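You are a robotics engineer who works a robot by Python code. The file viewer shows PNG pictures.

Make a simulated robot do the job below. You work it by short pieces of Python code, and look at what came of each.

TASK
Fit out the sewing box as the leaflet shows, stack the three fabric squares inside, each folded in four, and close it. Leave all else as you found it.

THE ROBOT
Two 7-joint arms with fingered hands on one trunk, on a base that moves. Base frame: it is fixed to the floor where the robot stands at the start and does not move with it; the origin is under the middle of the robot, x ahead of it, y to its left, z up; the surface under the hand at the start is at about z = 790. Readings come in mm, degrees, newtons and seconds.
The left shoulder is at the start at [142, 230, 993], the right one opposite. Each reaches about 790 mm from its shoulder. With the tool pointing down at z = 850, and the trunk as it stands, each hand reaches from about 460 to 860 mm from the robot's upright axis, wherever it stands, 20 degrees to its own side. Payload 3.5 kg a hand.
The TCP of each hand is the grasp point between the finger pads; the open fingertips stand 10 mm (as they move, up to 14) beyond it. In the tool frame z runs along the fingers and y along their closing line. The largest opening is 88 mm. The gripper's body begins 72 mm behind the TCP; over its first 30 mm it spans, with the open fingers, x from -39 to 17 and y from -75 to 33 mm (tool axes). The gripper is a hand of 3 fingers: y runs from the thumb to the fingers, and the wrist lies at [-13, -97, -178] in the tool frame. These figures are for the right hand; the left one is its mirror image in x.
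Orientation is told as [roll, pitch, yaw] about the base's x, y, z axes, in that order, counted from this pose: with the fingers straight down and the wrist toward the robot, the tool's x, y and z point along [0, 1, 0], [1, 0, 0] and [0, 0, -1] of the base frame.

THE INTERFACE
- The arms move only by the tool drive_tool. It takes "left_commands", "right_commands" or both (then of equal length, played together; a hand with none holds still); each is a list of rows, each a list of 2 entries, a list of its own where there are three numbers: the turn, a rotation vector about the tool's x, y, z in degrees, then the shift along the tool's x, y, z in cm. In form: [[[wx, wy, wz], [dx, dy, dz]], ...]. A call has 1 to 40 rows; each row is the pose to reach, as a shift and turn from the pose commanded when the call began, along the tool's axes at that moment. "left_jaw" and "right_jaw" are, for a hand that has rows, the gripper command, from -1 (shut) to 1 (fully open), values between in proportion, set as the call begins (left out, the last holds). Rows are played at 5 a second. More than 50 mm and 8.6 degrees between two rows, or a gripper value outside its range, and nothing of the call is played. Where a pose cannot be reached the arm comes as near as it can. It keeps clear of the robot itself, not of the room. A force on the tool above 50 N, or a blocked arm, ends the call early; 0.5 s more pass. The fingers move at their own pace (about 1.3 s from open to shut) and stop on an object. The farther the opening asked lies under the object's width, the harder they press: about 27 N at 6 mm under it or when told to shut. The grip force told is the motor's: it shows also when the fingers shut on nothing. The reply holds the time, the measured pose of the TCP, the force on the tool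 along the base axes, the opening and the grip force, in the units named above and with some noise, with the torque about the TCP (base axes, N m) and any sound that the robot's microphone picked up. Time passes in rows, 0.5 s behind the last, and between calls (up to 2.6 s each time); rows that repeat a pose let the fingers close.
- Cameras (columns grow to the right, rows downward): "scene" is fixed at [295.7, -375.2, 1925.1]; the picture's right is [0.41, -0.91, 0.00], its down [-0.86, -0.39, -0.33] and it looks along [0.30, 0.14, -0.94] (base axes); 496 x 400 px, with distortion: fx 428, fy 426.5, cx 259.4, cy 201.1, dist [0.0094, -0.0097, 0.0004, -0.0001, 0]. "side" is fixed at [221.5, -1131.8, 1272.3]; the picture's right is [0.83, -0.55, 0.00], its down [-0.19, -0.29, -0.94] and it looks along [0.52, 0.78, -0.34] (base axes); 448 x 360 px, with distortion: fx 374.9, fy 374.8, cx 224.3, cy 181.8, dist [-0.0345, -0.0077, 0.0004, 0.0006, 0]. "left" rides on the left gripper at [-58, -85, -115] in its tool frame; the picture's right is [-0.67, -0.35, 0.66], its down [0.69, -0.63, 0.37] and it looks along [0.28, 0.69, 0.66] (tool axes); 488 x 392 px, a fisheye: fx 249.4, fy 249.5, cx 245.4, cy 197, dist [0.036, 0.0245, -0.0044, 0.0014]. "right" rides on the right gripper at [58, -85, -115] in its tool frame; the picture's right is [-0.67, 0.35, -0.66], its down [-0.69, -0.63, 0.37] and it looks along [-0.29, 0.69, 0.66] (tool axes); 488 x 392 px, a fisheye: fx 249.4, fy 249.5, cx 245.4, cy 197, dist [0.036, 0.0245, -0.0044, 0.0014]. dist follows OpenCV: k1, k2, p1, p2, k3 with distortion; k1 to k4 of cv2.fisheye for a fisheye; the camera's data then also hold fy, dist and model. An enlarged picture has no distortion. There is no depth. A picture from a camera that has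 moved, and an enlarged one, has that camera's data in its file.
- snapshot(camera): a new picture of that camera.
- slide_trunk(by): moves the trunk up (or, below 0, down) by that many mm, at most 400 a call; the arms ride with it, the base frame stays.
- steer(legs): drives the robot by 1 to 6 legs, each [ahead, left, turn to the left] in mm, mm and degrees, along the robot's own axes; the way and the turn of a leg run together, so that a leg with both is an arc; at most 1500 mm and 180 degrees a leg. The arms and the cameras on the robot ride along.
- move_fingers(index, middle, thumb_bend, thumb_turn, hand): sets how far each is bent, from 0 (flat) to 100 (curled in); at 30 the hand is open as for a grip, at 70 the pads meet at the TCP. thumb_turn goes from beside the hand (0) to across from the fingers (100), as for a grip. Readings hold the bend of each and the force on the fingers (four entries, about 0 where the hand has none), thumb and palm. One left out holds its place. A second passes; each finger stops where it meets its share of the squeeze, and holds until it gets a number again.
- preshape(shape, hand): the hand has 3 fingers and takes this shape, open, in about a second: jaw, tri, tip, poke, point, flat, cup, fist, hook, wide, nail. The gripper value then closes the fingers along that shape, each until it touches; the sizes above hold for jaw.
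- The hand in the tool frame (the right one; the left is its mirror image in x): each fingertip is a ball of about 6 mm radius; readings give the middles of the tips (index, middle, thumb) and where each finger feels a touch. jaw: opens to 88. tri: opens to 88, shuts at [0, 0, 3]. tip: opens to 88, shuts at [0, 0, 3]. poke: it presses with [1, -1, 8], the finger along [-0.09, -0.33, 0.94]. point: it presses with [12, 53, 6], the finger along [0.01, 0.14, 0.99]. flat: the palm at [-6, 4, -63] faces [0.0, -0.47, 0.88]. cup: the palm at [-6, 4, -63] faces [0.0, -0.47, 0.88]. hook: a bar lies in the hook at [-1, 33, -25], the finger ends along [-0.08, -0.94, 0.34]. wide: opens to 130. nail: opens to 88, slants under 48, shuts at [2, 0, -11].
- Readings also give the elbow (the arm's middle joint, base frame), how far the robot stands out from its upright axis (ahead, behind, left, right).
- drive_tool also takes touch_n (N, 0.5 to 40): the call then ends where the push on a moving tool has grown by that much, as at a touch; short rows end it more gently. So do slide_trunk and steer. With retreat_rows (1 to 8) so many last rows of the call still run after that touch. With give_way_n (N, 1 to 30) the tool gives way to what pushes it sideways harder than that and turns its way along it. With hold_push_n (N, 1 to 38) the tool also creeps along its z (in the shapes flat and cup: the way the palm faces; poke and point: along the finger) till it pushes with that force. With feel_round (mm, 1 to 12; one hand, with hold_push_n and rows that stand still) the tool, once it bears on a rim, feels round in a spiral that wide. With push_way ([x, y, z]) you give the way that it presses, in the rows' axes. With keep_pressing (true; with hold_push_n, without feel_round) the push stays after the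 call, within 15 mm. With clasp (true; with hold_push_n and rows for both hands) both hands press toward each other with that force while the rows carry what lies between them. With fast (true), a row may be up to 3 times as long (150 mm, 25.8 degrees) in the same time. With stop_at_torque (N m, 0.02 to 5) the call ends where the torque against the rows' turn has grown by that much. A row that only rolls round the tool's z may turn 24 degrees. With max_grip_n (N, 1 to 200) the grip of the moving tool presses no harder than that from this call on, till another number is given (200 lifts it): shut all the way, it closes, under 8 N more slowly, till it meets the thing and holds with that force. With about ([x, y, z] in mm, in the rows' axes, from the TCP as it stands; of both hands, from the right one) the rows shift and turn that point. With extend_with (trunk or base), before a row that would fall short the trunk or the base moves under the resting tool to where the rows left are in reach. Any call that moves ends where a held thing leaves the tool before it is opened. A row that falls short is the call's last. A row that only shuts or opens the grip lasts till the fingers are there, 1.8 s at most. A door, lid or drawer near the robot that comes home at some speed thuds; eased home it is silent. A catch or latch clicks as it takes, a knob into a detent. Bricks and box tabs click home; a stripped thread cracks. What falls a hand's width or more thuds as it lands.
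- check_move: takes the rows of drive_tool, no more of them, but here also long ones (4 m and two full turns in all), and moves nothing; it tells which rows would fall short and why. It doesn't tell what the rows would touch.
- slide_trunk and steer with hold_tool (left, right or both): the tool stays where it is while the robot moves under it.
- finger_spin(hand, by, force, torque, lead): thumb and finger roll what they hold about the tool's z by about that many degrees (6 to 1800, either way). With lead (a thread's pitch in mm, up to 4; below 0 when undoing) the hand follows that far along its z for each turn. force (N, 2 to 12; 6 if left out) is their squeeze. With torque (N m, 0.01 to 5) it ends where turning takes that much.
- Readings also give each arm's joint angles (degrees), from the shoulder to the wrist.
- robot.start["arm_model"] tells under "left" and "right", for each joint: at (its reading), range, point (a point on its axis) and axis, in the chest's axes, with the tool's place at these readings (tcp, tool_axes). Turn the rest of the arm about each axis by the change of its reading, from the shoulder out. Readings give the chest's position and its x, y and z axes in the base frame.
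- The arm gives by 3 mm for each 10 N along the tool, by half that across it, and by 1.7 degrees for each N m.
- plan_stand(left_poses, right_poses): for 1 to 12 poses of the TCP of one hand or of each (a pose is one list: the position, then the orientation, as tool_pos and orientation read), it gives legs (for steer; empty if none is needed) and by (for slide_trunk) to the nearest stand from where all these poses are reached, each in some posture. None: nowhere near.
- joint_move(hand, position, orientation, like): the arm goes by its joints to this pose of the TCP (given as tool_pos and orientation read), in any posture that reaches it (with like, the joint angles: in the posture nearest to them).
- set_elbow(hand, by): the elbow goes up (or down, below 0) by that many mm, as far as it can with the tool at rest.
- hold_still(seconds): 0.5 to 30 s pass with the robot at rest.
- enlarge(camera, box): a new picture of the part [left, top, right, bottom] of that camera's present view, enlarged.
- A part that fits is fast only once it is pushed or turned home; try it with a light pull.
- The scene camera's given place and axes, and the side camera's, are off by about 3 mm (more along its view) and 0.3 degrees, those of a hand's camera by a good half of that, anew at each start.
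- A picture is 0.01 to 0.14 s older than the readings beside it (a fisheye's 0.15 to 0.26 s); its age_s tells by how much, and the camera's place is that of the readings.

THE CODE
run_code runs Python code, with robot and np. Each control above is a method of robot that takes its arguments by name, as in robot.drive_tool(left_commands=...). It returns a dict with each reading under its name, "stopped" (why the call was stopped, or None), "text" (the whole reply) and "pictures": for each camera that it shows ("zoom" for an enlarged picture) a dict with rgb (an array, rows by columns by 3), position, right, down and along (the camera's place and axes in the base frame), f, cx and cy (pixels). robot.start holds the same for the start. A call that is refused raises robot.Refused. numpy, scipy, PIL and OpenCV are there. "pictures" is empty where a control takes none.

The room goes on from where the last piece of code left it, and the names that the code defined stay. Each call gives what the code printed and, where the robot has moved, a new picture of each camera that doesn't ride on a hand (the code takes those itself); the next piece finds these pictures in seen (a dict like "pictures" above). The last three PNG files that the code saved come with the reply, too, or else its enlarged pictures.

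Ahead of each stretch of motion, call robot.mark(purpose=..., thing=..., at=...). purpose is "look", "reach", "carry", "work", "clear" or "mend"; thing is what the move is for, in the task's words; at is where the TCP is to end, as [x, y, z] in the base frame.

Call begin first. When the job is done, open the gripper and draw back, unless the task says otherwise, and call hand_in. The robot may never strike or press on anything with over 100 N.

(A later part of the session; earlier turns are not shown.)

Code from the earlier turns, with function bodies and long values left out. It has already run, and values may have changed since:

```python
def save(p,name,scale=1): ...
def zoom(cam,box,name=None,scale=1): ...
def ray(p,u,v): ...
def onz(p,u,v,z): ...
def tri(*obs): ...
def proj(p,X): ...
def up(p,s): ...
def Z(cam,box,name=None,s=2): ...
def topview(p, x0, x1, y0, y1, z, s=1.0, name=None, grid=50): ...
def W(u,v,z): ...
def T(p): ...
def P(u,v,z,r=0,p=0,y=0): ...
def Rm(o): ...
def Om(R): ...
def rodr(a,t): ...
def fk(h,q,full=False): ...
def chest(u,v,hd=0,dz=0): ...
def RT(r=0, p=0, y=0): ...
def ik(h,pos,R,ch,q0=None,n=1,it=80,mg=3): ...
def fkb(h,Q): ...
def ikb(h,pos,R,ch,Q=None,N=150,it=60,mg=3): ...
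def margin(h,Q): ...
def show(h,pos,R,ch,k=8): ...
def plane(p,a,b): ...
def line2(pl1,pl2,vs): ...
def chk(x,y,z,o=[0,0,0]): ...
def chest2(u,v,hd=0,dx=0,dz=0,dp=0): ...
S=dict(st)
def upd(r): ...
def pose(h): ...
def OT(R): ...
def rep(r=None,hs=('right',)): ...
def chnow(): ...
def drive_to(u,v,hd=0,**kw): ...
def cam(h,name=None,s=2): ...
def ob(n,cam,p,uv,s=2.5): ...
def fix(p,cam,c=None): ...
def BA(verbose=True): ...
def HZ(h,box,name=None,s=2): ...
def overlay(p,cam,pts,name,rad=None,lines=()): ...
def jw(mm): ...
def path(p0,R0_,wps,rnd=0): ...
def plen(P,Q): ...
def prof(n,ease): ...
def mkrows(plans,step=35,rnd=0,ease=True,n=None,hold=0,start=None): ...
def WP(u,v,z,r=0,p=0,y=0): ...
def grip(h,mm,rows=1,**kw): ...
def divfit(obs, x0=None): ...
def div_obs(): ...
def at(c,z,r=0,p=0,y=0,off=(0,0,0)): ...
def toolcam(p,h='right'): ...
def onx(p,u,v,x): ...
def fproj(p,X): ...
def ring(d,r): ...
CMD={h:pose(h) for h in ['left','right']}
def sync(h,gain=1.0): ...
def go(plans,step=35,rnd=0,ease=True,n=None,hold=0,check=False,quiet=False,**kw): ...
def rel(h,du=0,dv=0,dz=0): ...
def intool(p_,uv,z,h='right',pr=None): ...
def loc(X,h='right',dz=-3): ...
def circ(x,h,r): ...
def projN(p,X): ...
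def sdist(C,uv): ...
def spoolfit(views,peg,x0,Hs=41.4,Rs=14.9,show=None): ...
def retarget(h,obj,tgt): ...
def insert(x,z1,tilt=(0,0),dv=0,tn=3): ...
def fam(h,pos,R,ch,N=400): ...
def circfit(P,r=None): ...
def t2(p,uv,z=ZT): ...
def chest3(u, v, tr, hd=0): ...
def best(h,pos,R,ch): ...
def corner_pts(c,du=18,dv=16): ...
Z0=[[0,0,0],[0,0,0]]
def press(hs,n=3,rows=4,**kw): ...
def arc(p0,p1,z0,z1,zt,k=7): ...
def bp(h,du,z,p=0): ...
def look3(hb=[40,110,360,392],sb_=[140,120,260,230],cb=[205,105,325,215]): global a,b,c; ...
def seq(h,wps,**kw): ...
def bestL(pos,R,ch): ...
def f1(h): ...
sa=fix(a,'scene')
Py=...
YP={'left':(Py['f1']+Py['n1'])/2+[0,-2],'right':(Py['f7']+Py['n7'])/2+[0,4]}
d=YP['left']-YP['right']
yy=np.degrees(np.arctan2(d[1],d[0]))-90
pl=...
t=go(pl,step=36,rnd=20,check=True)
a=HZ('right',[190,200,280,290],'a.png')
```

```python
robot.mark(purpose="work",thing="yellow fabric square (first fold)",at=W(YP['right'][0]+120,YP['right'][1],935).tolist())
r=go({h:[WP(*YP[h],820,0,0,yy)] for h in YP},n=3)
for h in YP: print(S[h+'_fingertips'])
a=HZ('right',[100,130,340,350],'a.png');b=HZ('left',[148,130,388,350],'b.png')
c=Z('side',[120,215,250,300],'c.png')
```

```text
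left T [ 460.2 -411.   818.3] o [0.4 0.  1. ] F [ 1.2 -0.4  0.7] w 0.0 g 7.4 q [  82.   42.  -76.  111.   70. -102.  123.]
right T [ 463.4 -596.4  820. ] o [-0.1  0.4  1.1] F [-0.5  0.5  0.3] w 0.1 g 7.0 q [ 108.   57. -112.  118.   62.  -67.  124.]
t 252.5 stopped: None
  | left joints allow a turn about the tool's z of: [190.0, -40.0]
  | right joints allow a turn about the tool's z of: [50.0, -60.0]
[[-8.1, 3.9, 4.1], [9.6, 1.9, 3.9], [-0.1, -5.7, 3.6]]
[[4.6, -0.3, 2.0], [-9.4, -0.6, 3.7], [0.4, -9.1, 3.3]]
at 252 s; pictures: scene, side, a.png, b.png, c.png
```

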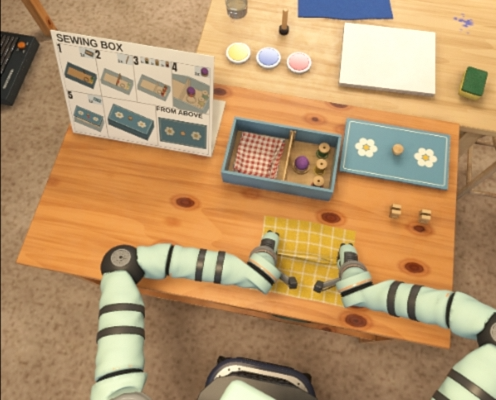

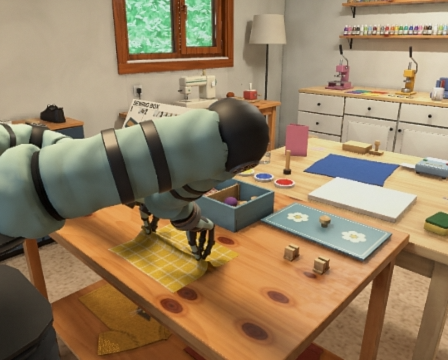

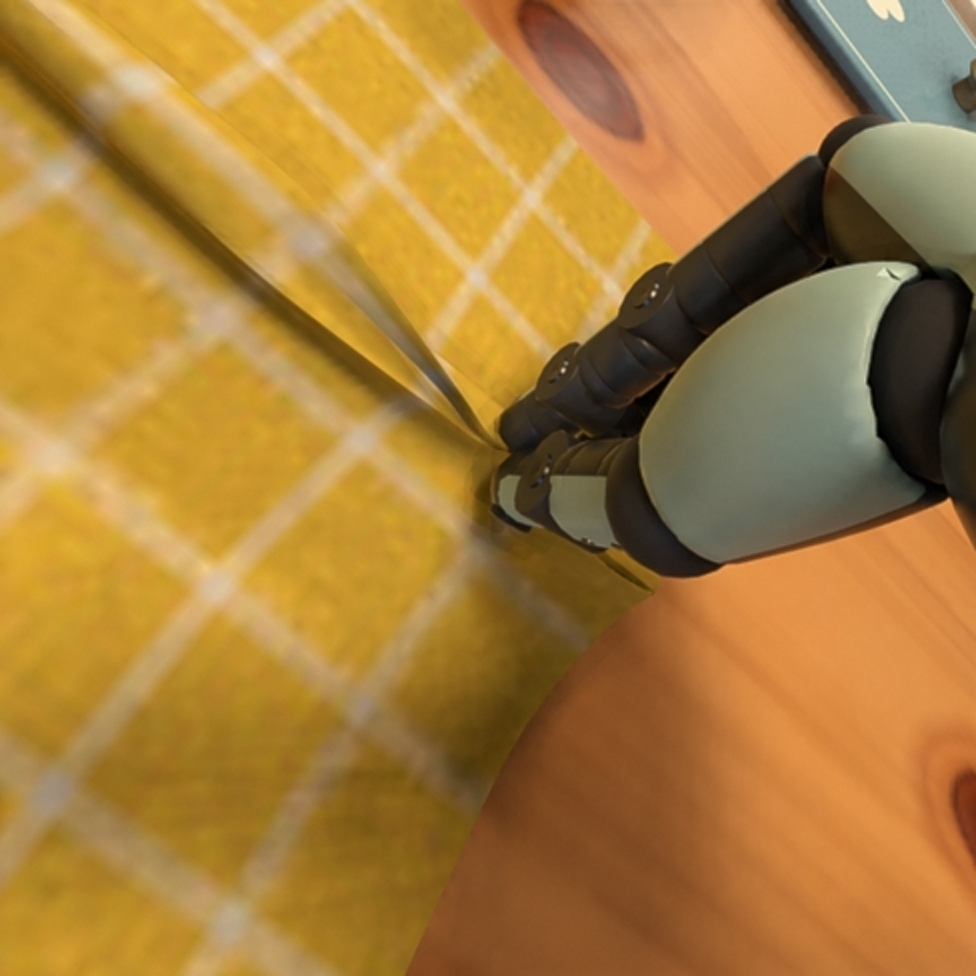

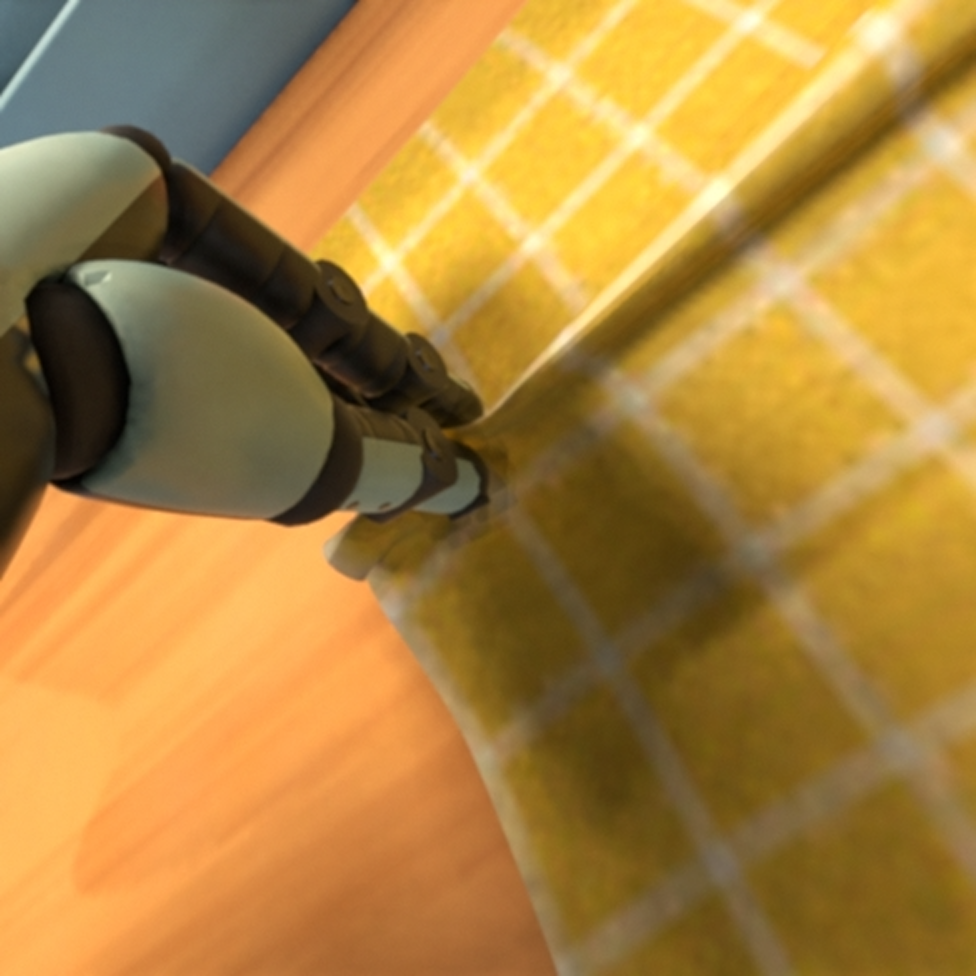

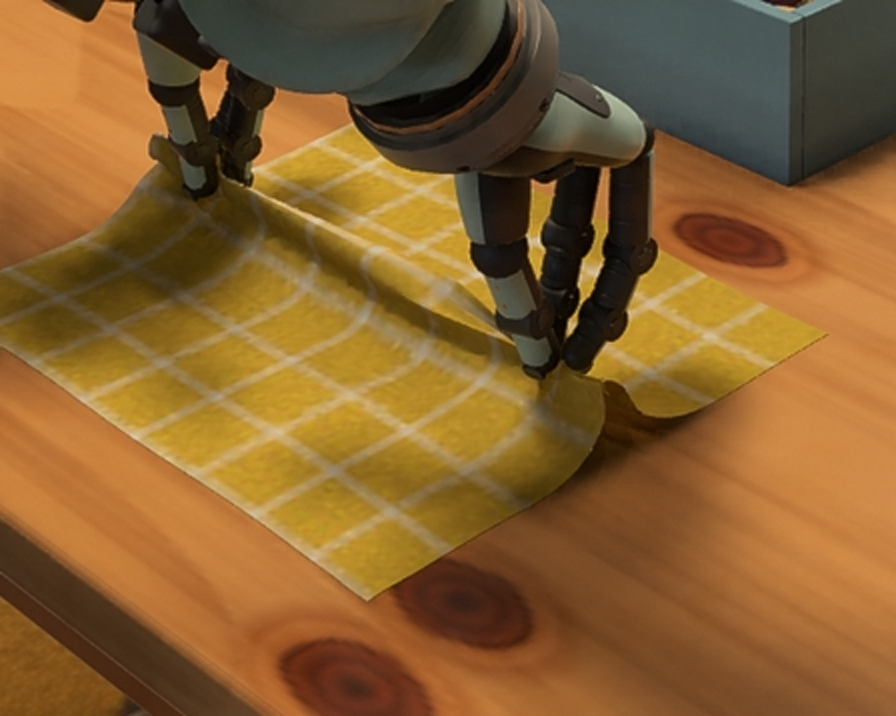

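```python
def yp(h,du,z,p=0): return WP(YP[h][0]+du,YP[h][1]+du*np.tan(np.radians(yy)),z,0,p,yy)
pl={h:[yp(h,0,912),yp(h,40,937),yp(h,122,928)] for h in YP}
r=go(pl,step=18,rnd=25)
c=Z('side',[130,160,290,290],'c.png')
a=HZ('right',[0,90,380,392],'a.png');b=HZ('left',[108,90,488,392],'b.png')
```

```text
left T [ 582.2 -407.1  925.9] o [0.3 0.5 1. ] F [ 0.1 -2.2  0. ] w 0.0 g 7.5 q [ 93.  38. -66.  84.  82. -95.  95.]
right T [ 585.9 -595.6  925.6] o [0.1 0.3 0.7] F [-0.2  1.9 -0.2] w 0.1 g 6.9 q [ 117.   53. -107.   90.   90.  -59.   88.]
t 255.7 stopped: None
  | left joints allow a turn about the tool's z of: [100.0, -80.0]
  | right joints allow a turn about the tool's z of: [100.0, -100.0]
at 256 s; pictures: scene, side, c.png, a.png, b.png
```

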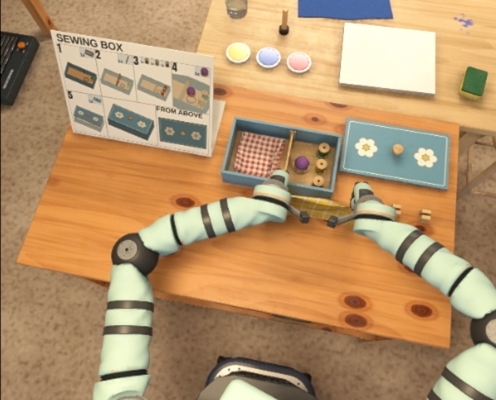

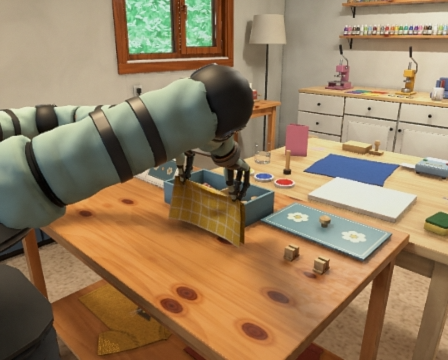

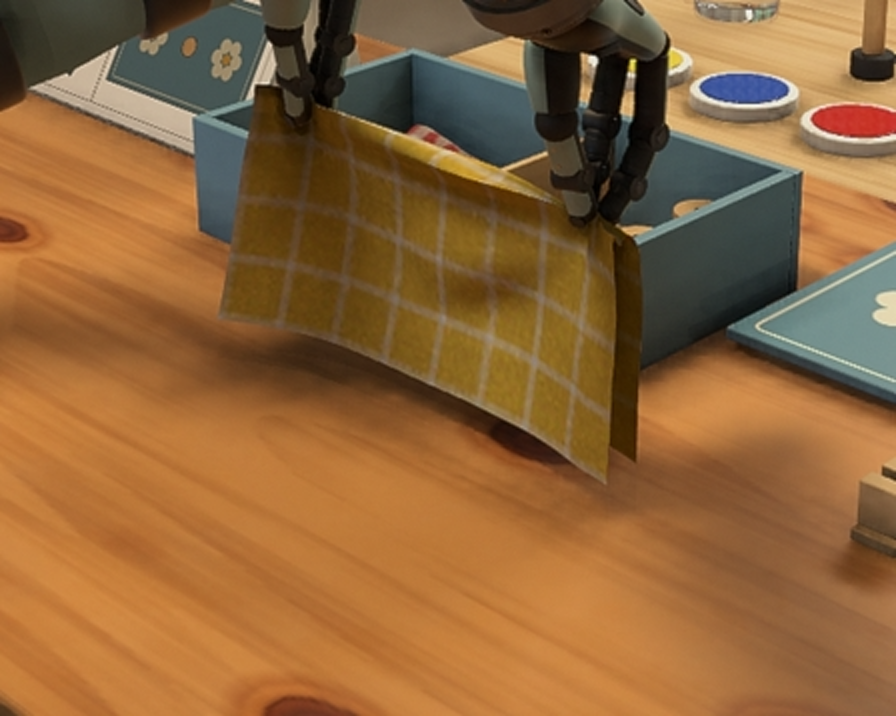

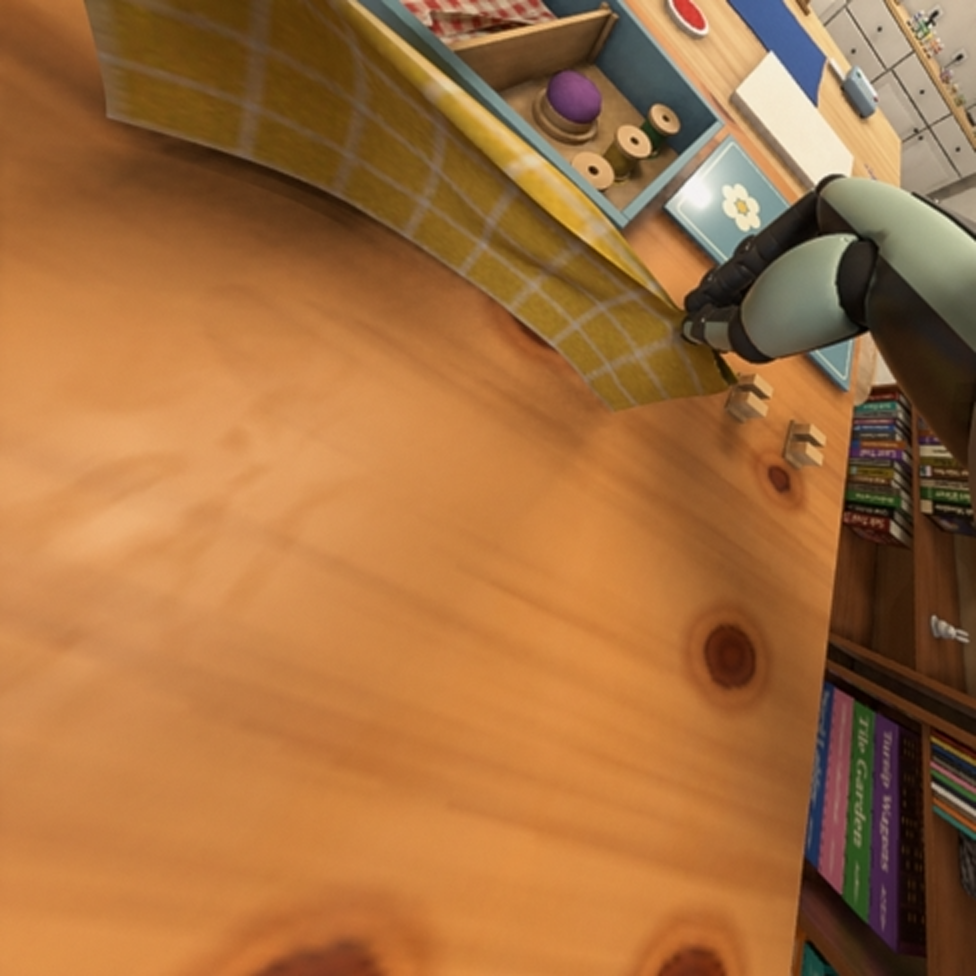

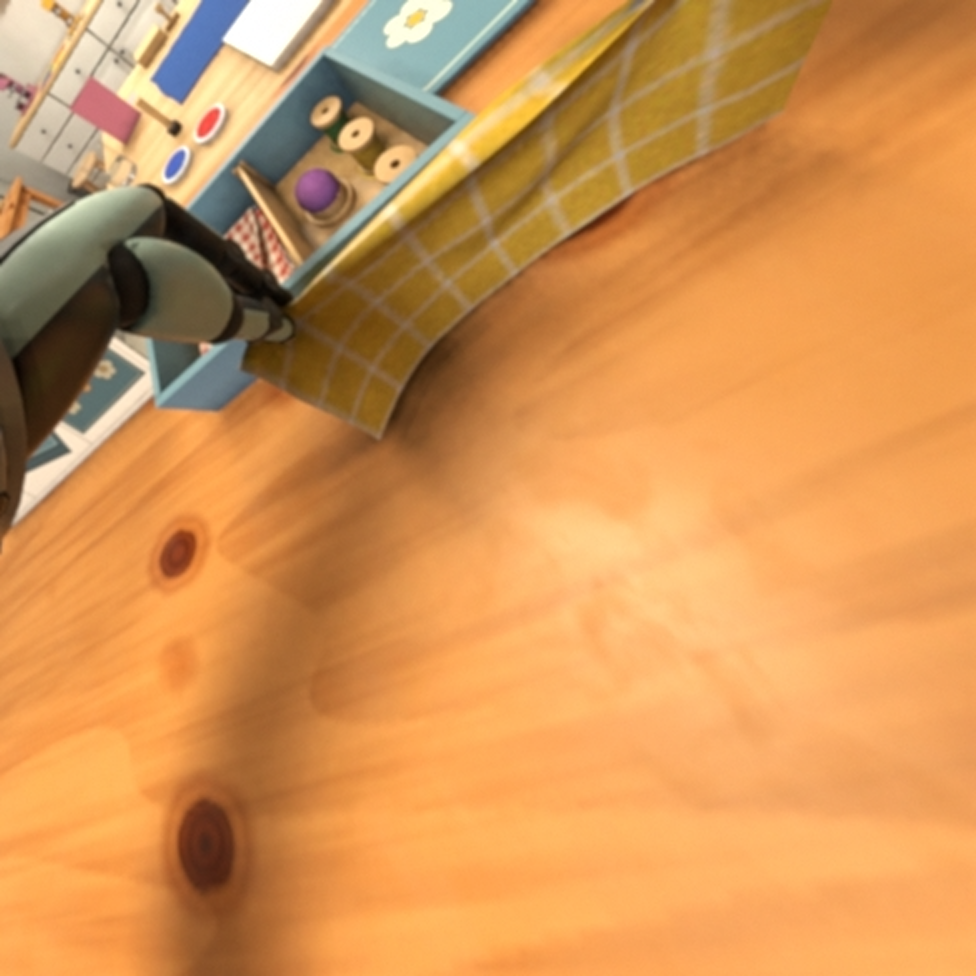

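```python
sc=fix(c,'side');ra=fix(a,'right');lb=fix(b,'left')
for nm,o in dict(nearR=[(sc,607,484),(ra,614,410),(lb,782,113)],nearL=[(sc,219,317),(lb,381,437),(ra,106,117)],topR=[(sc,615,236),(ra,730,388)],topL=[(sc,256,86),(lb,243,368)]).items():
    x,e=tri(*o);print(nm,T(x),np.round(e,1))
o,d=ray(sc,636,462);oT=T(o);dT=T(o+d*1000)-oT
for v in (-620,-630): print(oT+dT*(v-oT[1])/dT[1])
sq={'left':-1.0,'right':1.0}
def yp(h,du,z,p=0): return WP(YP[h][0]+du,YP[h][1]+sq[h]+du*np.tan(np.radians(yy)),z,0,p,yy)
print({h:T(CMD[h][0]) for h in YP})
```

```text
nearR [ 563.3 -625.8  806. ] [1.5 0.4 1.3]
nearL [ 540.7 -382.1  814.3] [1.5 2.  0.9]
topR [ 566.6 -623.3  922.7] [0.5 0.5]
topL [ 566.1 -389.7  935.2] [1.5 1.5]
[ 588.  -620.   803.5]
[ 576.1 -630.   812.4]
{'left': array([ 581.8, -408.2,  927.5]), 'right': array([ 584.9, -594.5,  927.4])}
at 256 s; pictures: none, as the robot has not moved
```

```python
pl={h:[yp(h,130,914,0),yp(h,114,903,-2),yp(h,80,896,-8),yp(h,63,885,-13),yp(h,29,850,-24),yp(h,-6,815,-35)] for h in YP}
t=go({h:pl[h]+[yp(h,-34,817,-35),yp(h,-42,835,-30)] for h in YP},step=15,rnd=8,check=True)
if t.startswith('every'):
    robot.mark(purpose="work",thing="yellow fabric square (first fold)",at=yp('right',-6,815)[0].tolist())
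    r=go(pl,step=15,rnd=8)
    c=Z('side',[120,205,260,300],'c.png')
    a=Z('scene',[245,195,370,295],'a.png')
```

```text
20 rows: every row is in reach
left T [ 452.6 -412.9  813. ] o [  0.3 -34.7   0.7] F [0.5 0.8 0.3] w 0.0 g 7.1 q [  70.   37.  -85.  119.   28. -119.  141.]
right T [ 455.8 -596.5  815.3] o [  0.1 -34.7   0.7] F [ 0.2  0.1 -0.1] w 0.1 g 7.1 q [  84.   54. -107.  127.   25. -109.  155.]
t 259.9 stopped: None
  | left joints allow a turn about the tool's z of: [200.0, -80.0]
  | right joints allow a turn about the tool's z of: [90.0, -110.0]
at 260 s; pictures: scene, side, c.png, a.png
```

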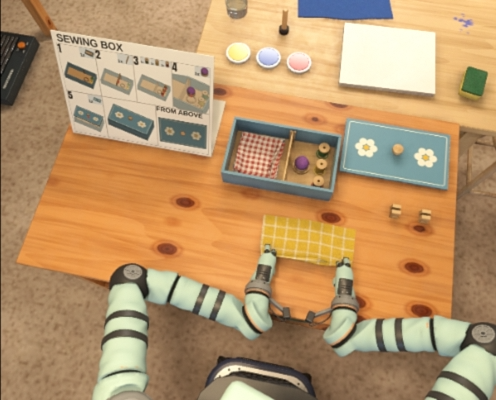

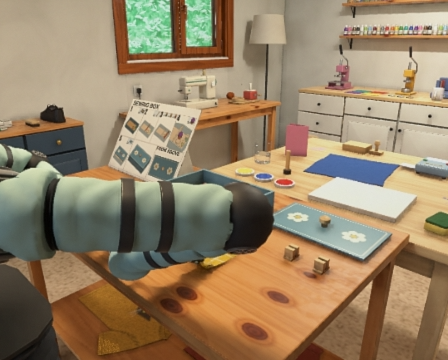

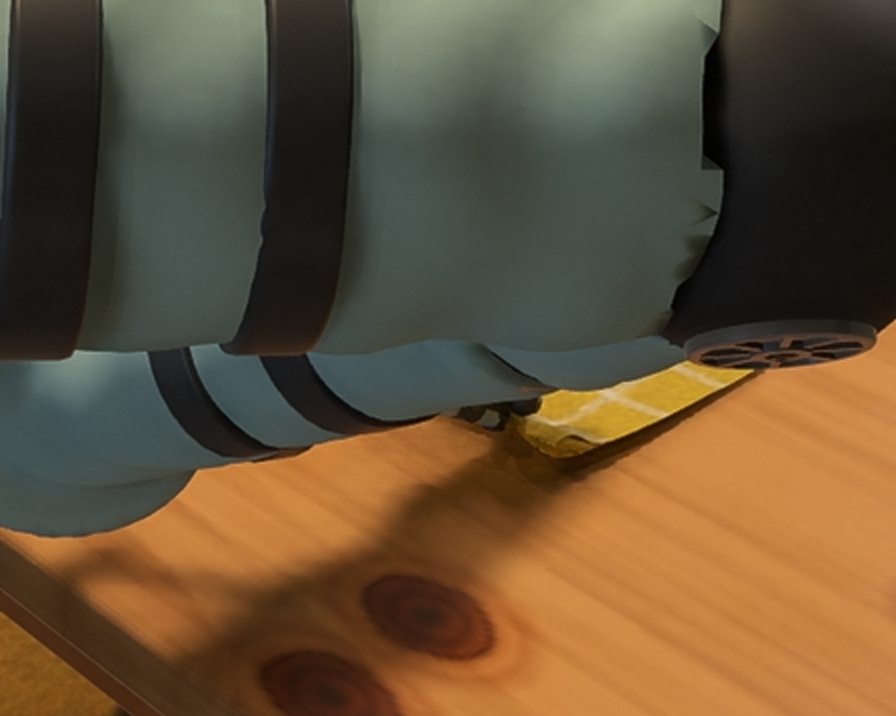

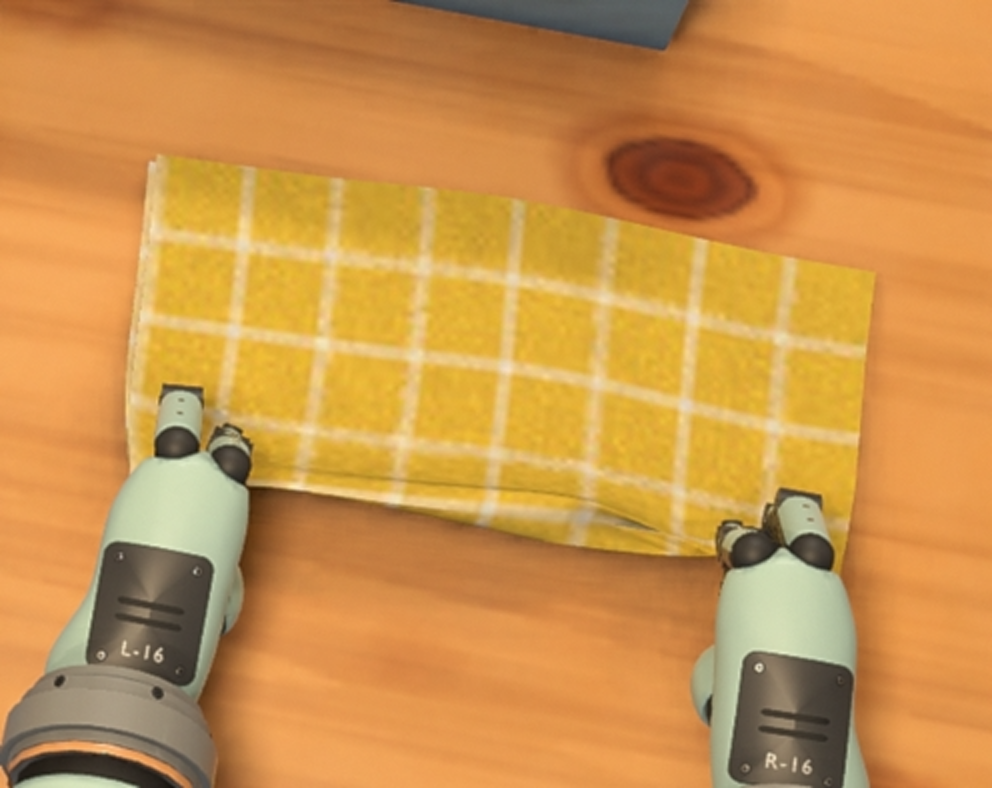

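```python
robot.mark(purpose="clear",thing="yellow fabric square",at=yp('right',-42,835)[0].tolist())
c_=mkrows({h:[yp(h,-33,817,-35),yp(h,-42,835,-30)] for h in YP},step=14,rnd=8,start=CMD)
for k in c_: c_[k]=[Z0,Z0]+c_[k]
r=upd(robot.drive_tool(**c_,left_jaw=jw(22),right_jaw=jw(22)))
for h in YP: CMD[h]=yp(h,-42,835,-30);sync(h,.25)
rep(r,('left','right'));print([ (k,T(S[k])) for k in S if 'elbow' in k])
c=HZ('right',[40,90,360,380],'c.png');b=HZ('left',[128,90,448,380],'b.png')
a=Z('scene',[245,195,370,295],'a.png')
```

```text
left T [ 416.7 -412.4  833.1] o [  0.  -29.9   0.7] F [-0.4 -0.1  0.2] w 21.2 g 0.1 q [  66.   37.  -78.  128.   37. -128.  140.]
right T [ 420.4 -595.9  832.9] o [  0.3 -29.9   0.6] F [0.5 0.4 0.4] w 23.3 g 0.0 q [  79.   58.  -96.  136.   31. -113.  148.]
t 262.6 stopped: None
  | left joints allow a turn about the tool's z of: [180.0, -70.0]
  | right joints allow a turn about the tool's z of: [90.0, -240.0]
[('left_elbow', array([ 276.3, -117. ,  949.3])), ('right_elbow', array([ 277.8, -877.1, 1046.1]))]
at 263 s; pictures: scene, side, c.png, b.png, a.png
```

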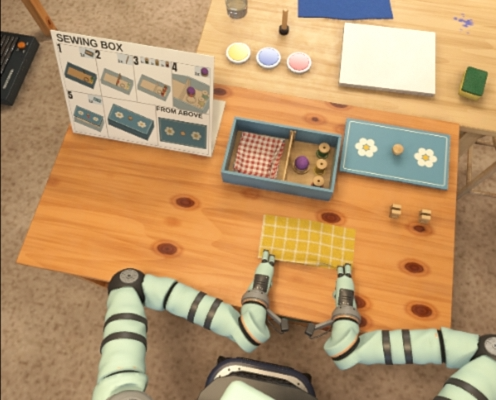

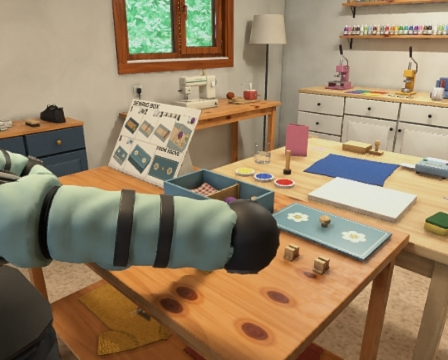

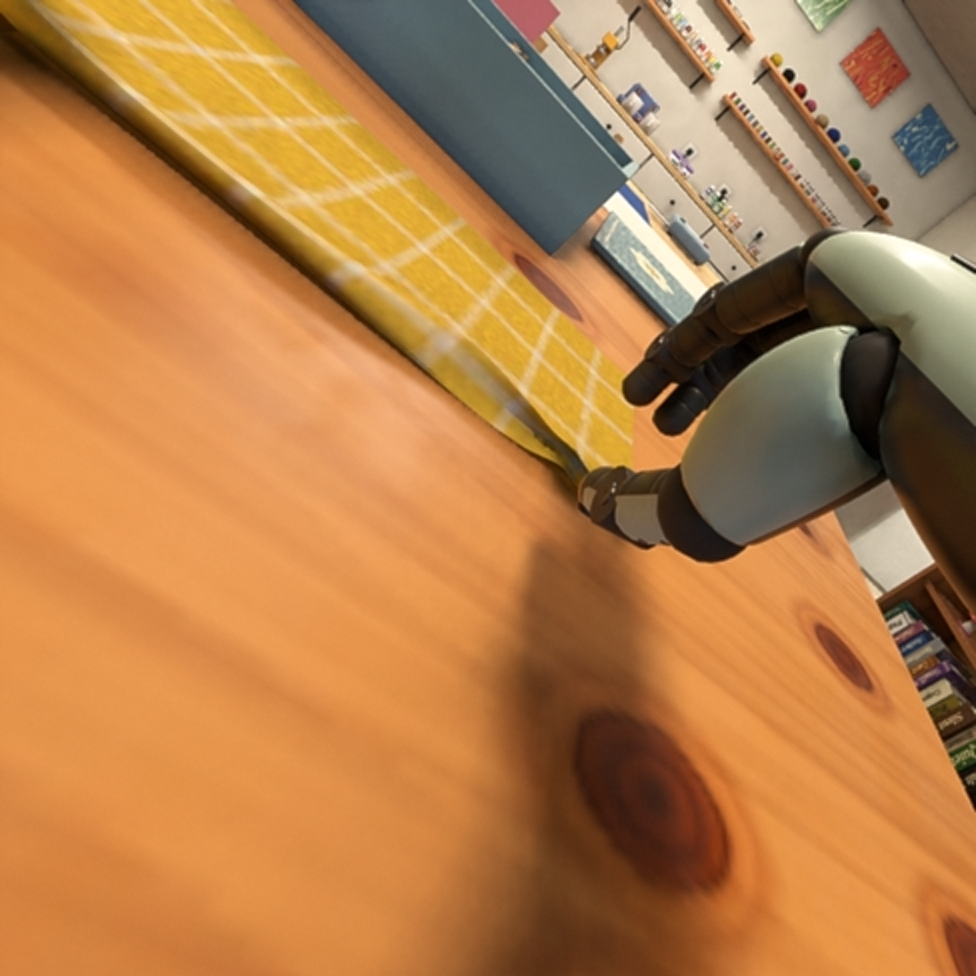

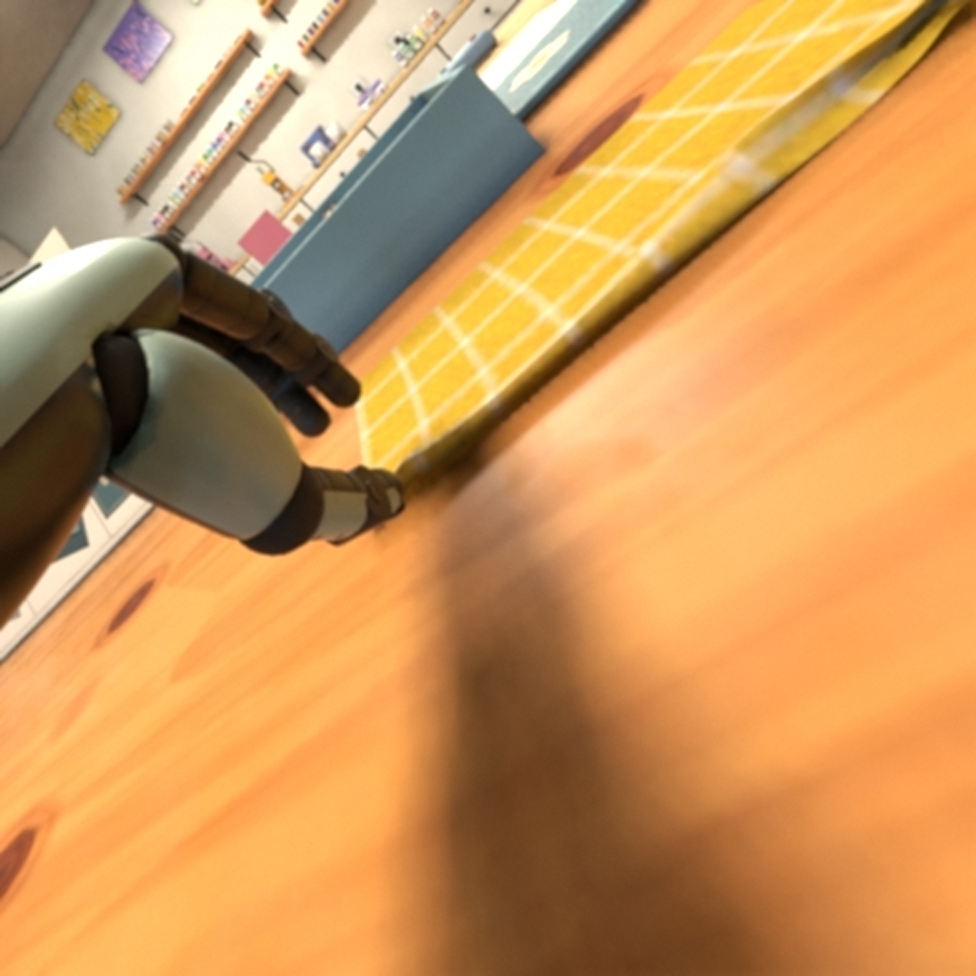

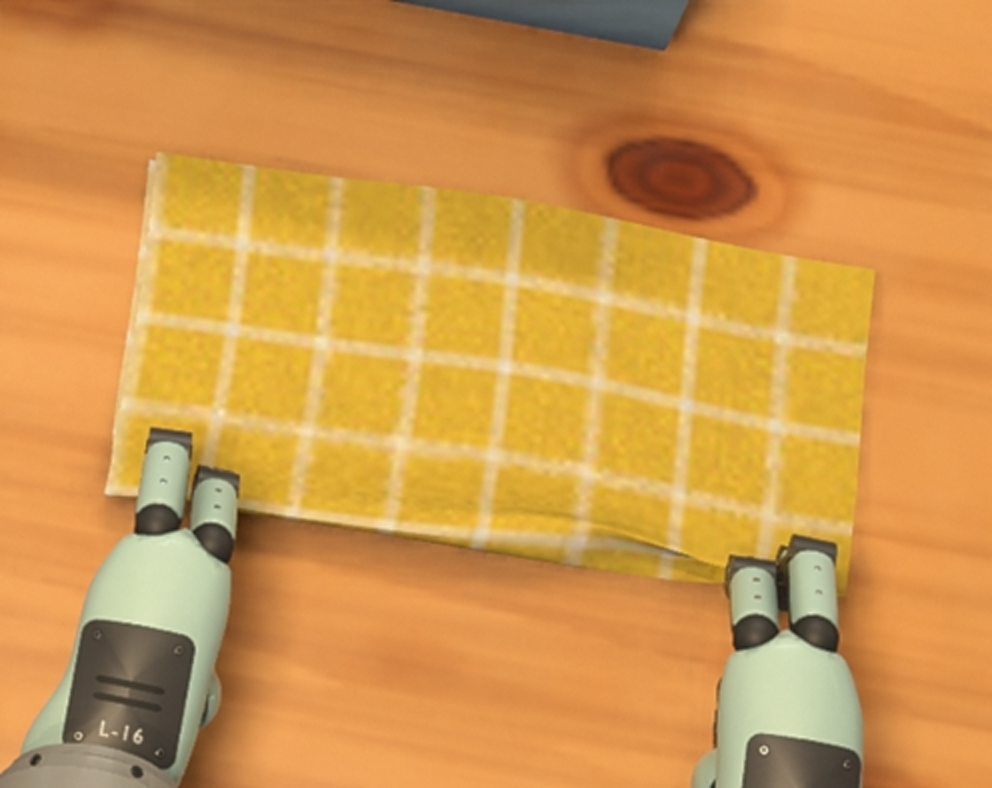

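```python
sa=fix(a,'scene');Py={k:t2(sa,uv,z) for k,(uv,z) in dict(FL=((153,156),793),FR=((876,270),793),NL=((106,494),797),NR=((847,595),797),mf=((518,201),793),mn=((480,549),794)).items()};print(Py)
YC=(Py['FL']+Py['FR']+Py['NL']+Py['NR'])/4;d=(Py['FL']+Py['FR']-Py['NL']-Py['NR']);print(YC,np.degrees(np.arctan2(d[1],d[0])));d2=Py['FL']+Py['NL']-Py['FR']-Py['NR'];print(np.degrees(np.arctan2(d2[1],d2[0]))-90)
robot.mark(purpose="reach",thing="yellow fabric square (second fold)",at=W(*YC,801).tolist())
r=drive_to(43,-468);sync('left');sync('right');rep(r,('left','right'));print(S['stands out'])
a=Z('scene',[335,110,465,200],'a.png')
```

```text
{'FL': array([ 559.2, -374.6]), 'FR': array([ 565.3, -630. ]), 'NL': array([ 436.4, -381.3]), 'NR': array([ 449.3, -632.6]), 'mf': array([ 566.8, -503.6]), 'mn': array([ 442.2, -509.2])}
[ 502.5 -504.6] 2.225568760547136
2.1376748805804766
base [  46.  -466.8    0. ] 12.9
left T [ 517.2 -422.   833.9] o [ -0.1 -30.1   0.4] F [ 0.7 -0.4  0.2] w 21.2 g 0.1 q [  66.   37.  -78.  128.   37. -129.  140.]
right T [ 519.8 -606.4  834. ] o [  0.3 -30.    0.2] F [-0.5 -0.6 -0.5] w 23.3 g 0.1 q [  79.   58.  -96.  136.   31. -113.  148.]
t 264.4 stopped: None
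[510.0, 259.0, 403.0, 490.0]
at 264 s; pictures: scene, side, a.png
```

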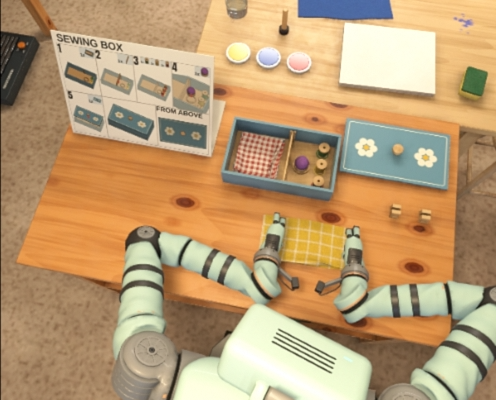

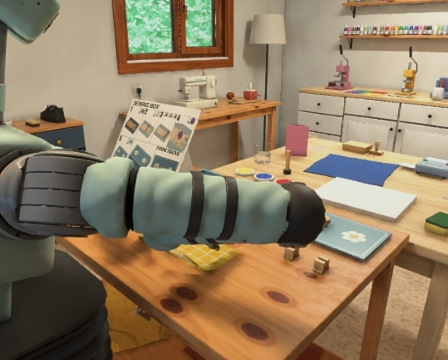

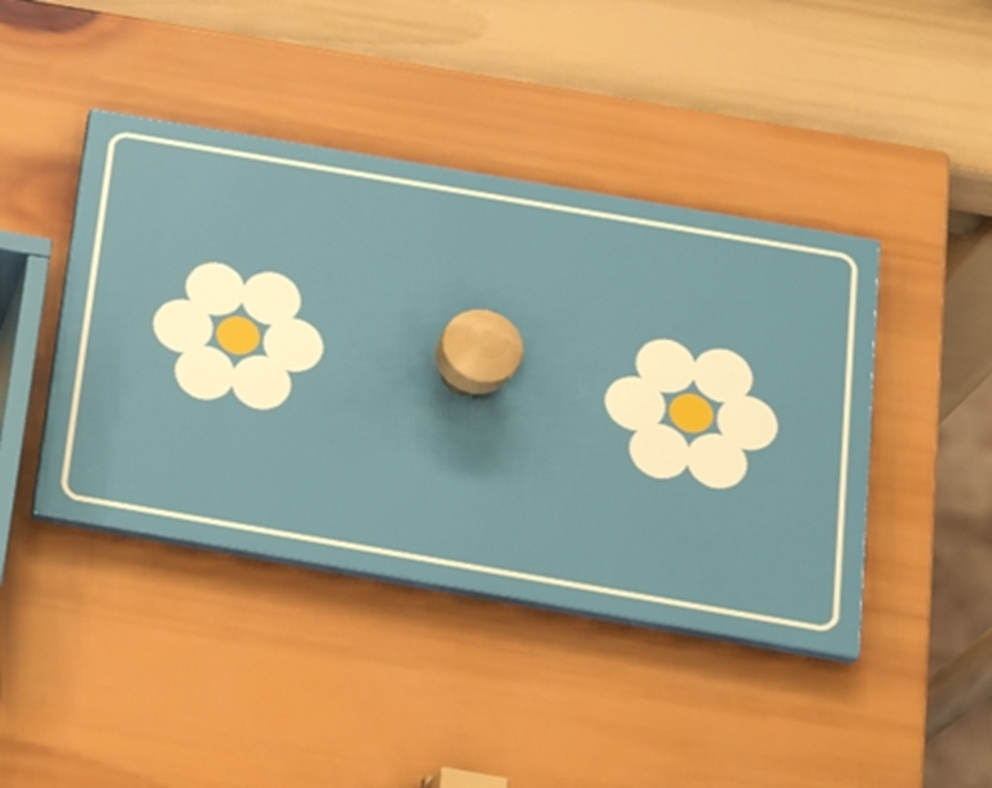

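```python
lidpic=fix(a,'scene');YC=np.array([502.5,-504.8]);yyc=-87.8
pl={'left':[rel('left',0,-5,25),WP(*YC,850,0,0,yyc+15),WP(*YC,817,0,0,yyc)],
    'right':[rel('right',10,-20,35),WP(650,-700,905,0,-20,0),WP(770,-715,890,0,-15,0)]}
t=go(pl,step=35,rnd=22,check=True)
if t.startswith('every'):
    r=go(pl,step=35,rnd=22,left_jaw=jw(38),right_jaw=jw(54))
    print(S['left_fingertips'])
    b=HZ('left',[128,90,448,380],'b.png');a=HZ('right',[100,130,340,350],'a.png')
    c=Z('side',[120,205,260,300],'c.png')
```

```text
17 rows: every row is in reach
left T [ 502.3 -503.2  817.2] o [ -0.2  -0.2 -87.9] F [-0.1 -0.6  0.2] w 36.0 g 0.1 q [ 97.  42. -93. 101. 107. -38.  -5.]
right T [ 770.1 -713.   888.5] o [  0.1 -15.1  -0.2] F [ 1.   0.2 -0.2] w 52.2 g 0.0 q [ 100.   58. -100.   78.   61.  -40.   84.]
t 268.9 stopped: None
  | left joints allow a turn about the tool's z of: [240.0, 0.0]
  | right joints allow a turn about the tool's z of: [90.0, -10.0]
[[-4.6, 25.0, 5.0], [10.3, 24.6, 2.8], [0.5, -25.7, 2.9]]
at 269 s; pictures: scene, side, b.png, a.png, c.png
```

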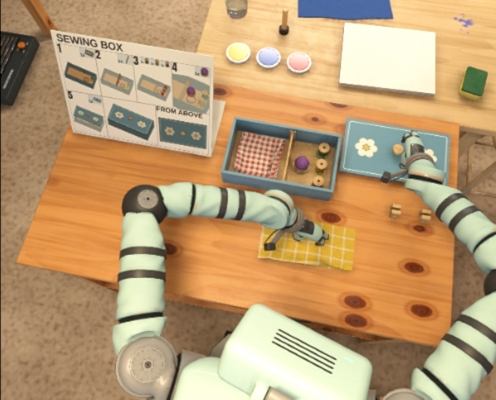

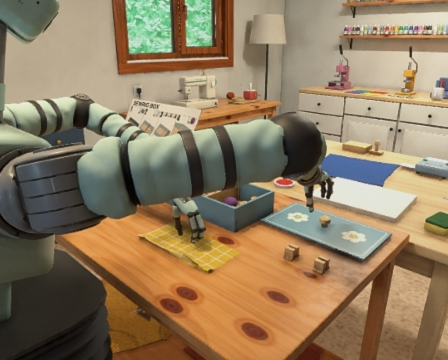

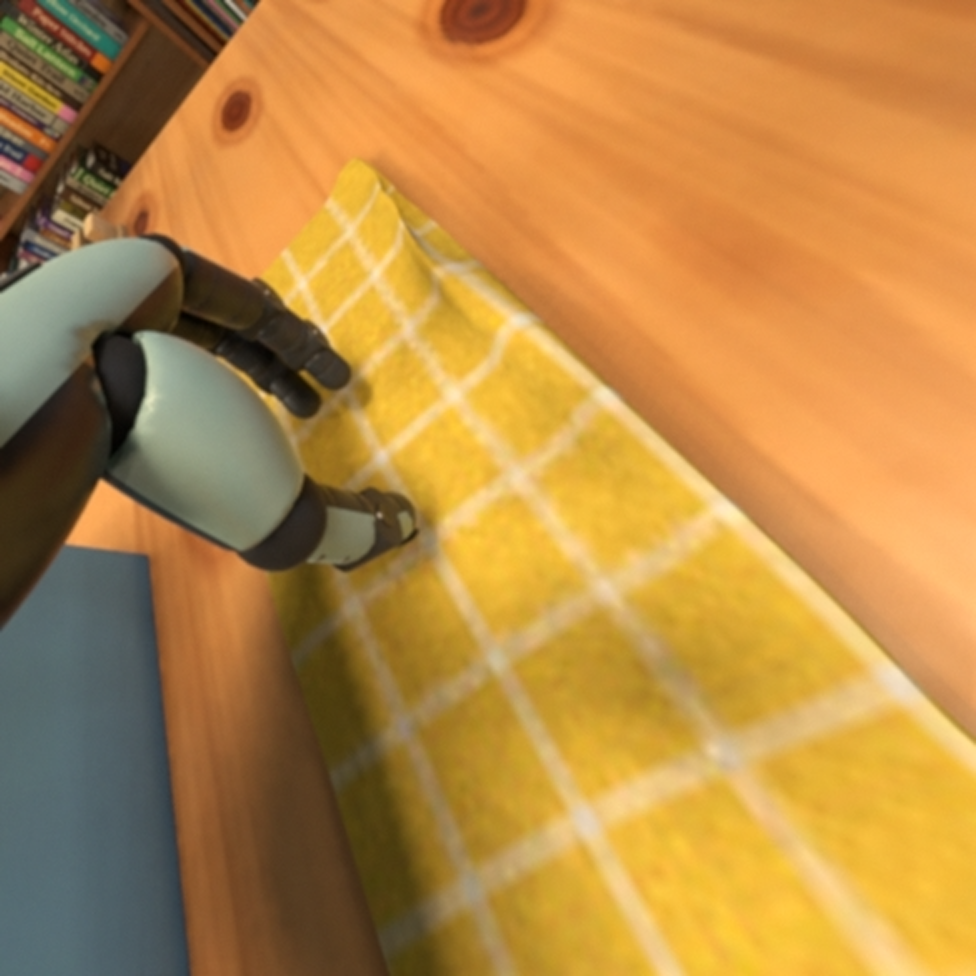

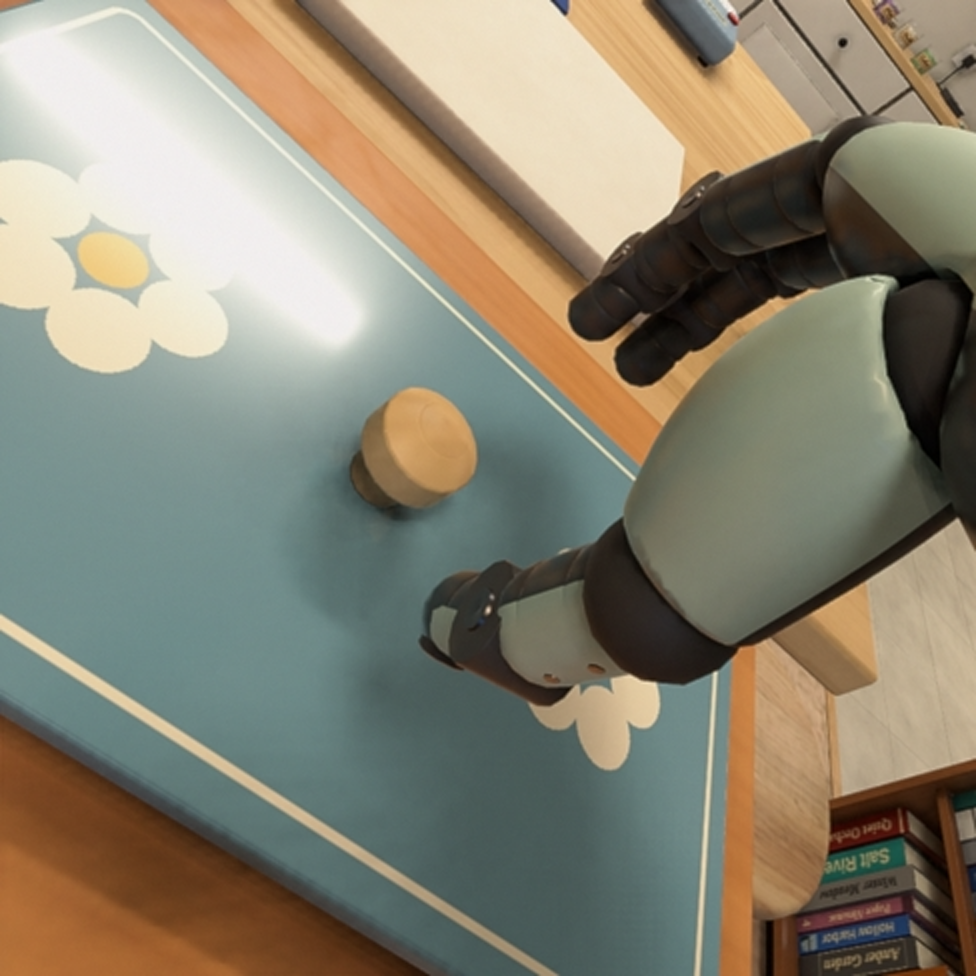

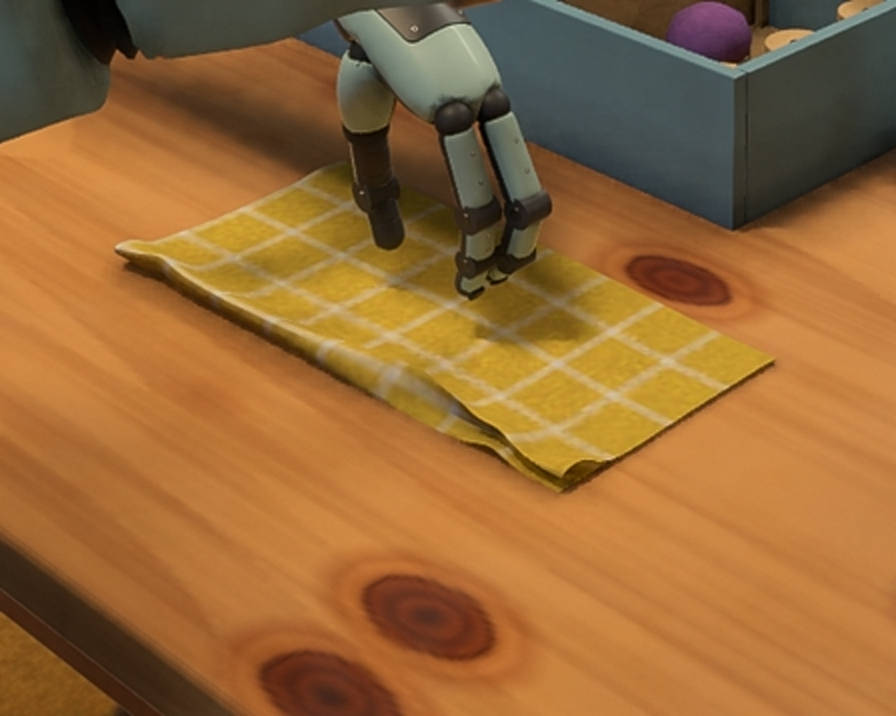

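```python
knobpic=fix(a,'right')
r=go({'left':[WP(*YC,802.5,0,0,yyc)]},n=3)
r=press(['left'],4,3)
r=press(['left'],4,8,left_jaw=-1,max_grip_n=8)
b=HZ('left',[148,110,428,360],'b.png')
c=Z('side',[130,210,250,290],'c.png')
a=Z('scene',[245,195,370,295],'a.png')
```

```text
left T [ 502.2 -505.7  802.4] o [ -0.2  -0.2 -87.8] F [-0.2 -1.   0.1] w 36.0 g 0.0 q [ 95.  41. -94.  99. 106. -37.  -6.]
t 269.9 stopped: None
  | left joints allow a turn about the tool's z of: [240.0, 0.0]
left T [ 502.8 -505.4  800.6] o [ -0.2  -0.2 -87.8] F [-0.1  0.4  4.7] w 38.5 g 0.1 q [ 95.  41. -94.  99. 106. -37.  -6.]
t 271.0 stopped: None
  | left joints allow a turn about the tool's z of: [240.0, 0.0]
left [[-4.4, 25.8, 3.1], [10.3, 24.6, 2.8], [0.5, -25.7, 2.9]] [0.0, 0.1, 0.0, 0.0, 0.1, 0.1]
left T [ 502.3 -506.3  801.6] o [ -0.1  -0.2 -87.8] F [0.1 1.1 5.2] w 0.1 g 7.9 q [ 95.  41. -94.  99. 106. -37.  -6.]
t 273.1 stopped: None
  | left joints allow a turn about the tool's z of: [240.0, 0.0]
left [[-5.0, 1.8, 3.7], [10.1, 1.0, 4.2], [1.4, -9.1, 3.6]] [0.0, 0.0, 0.1, 0.0, 0.0, 0.1]
at 273 s; pictures: scene, side, b.png, c.png, a.png
```

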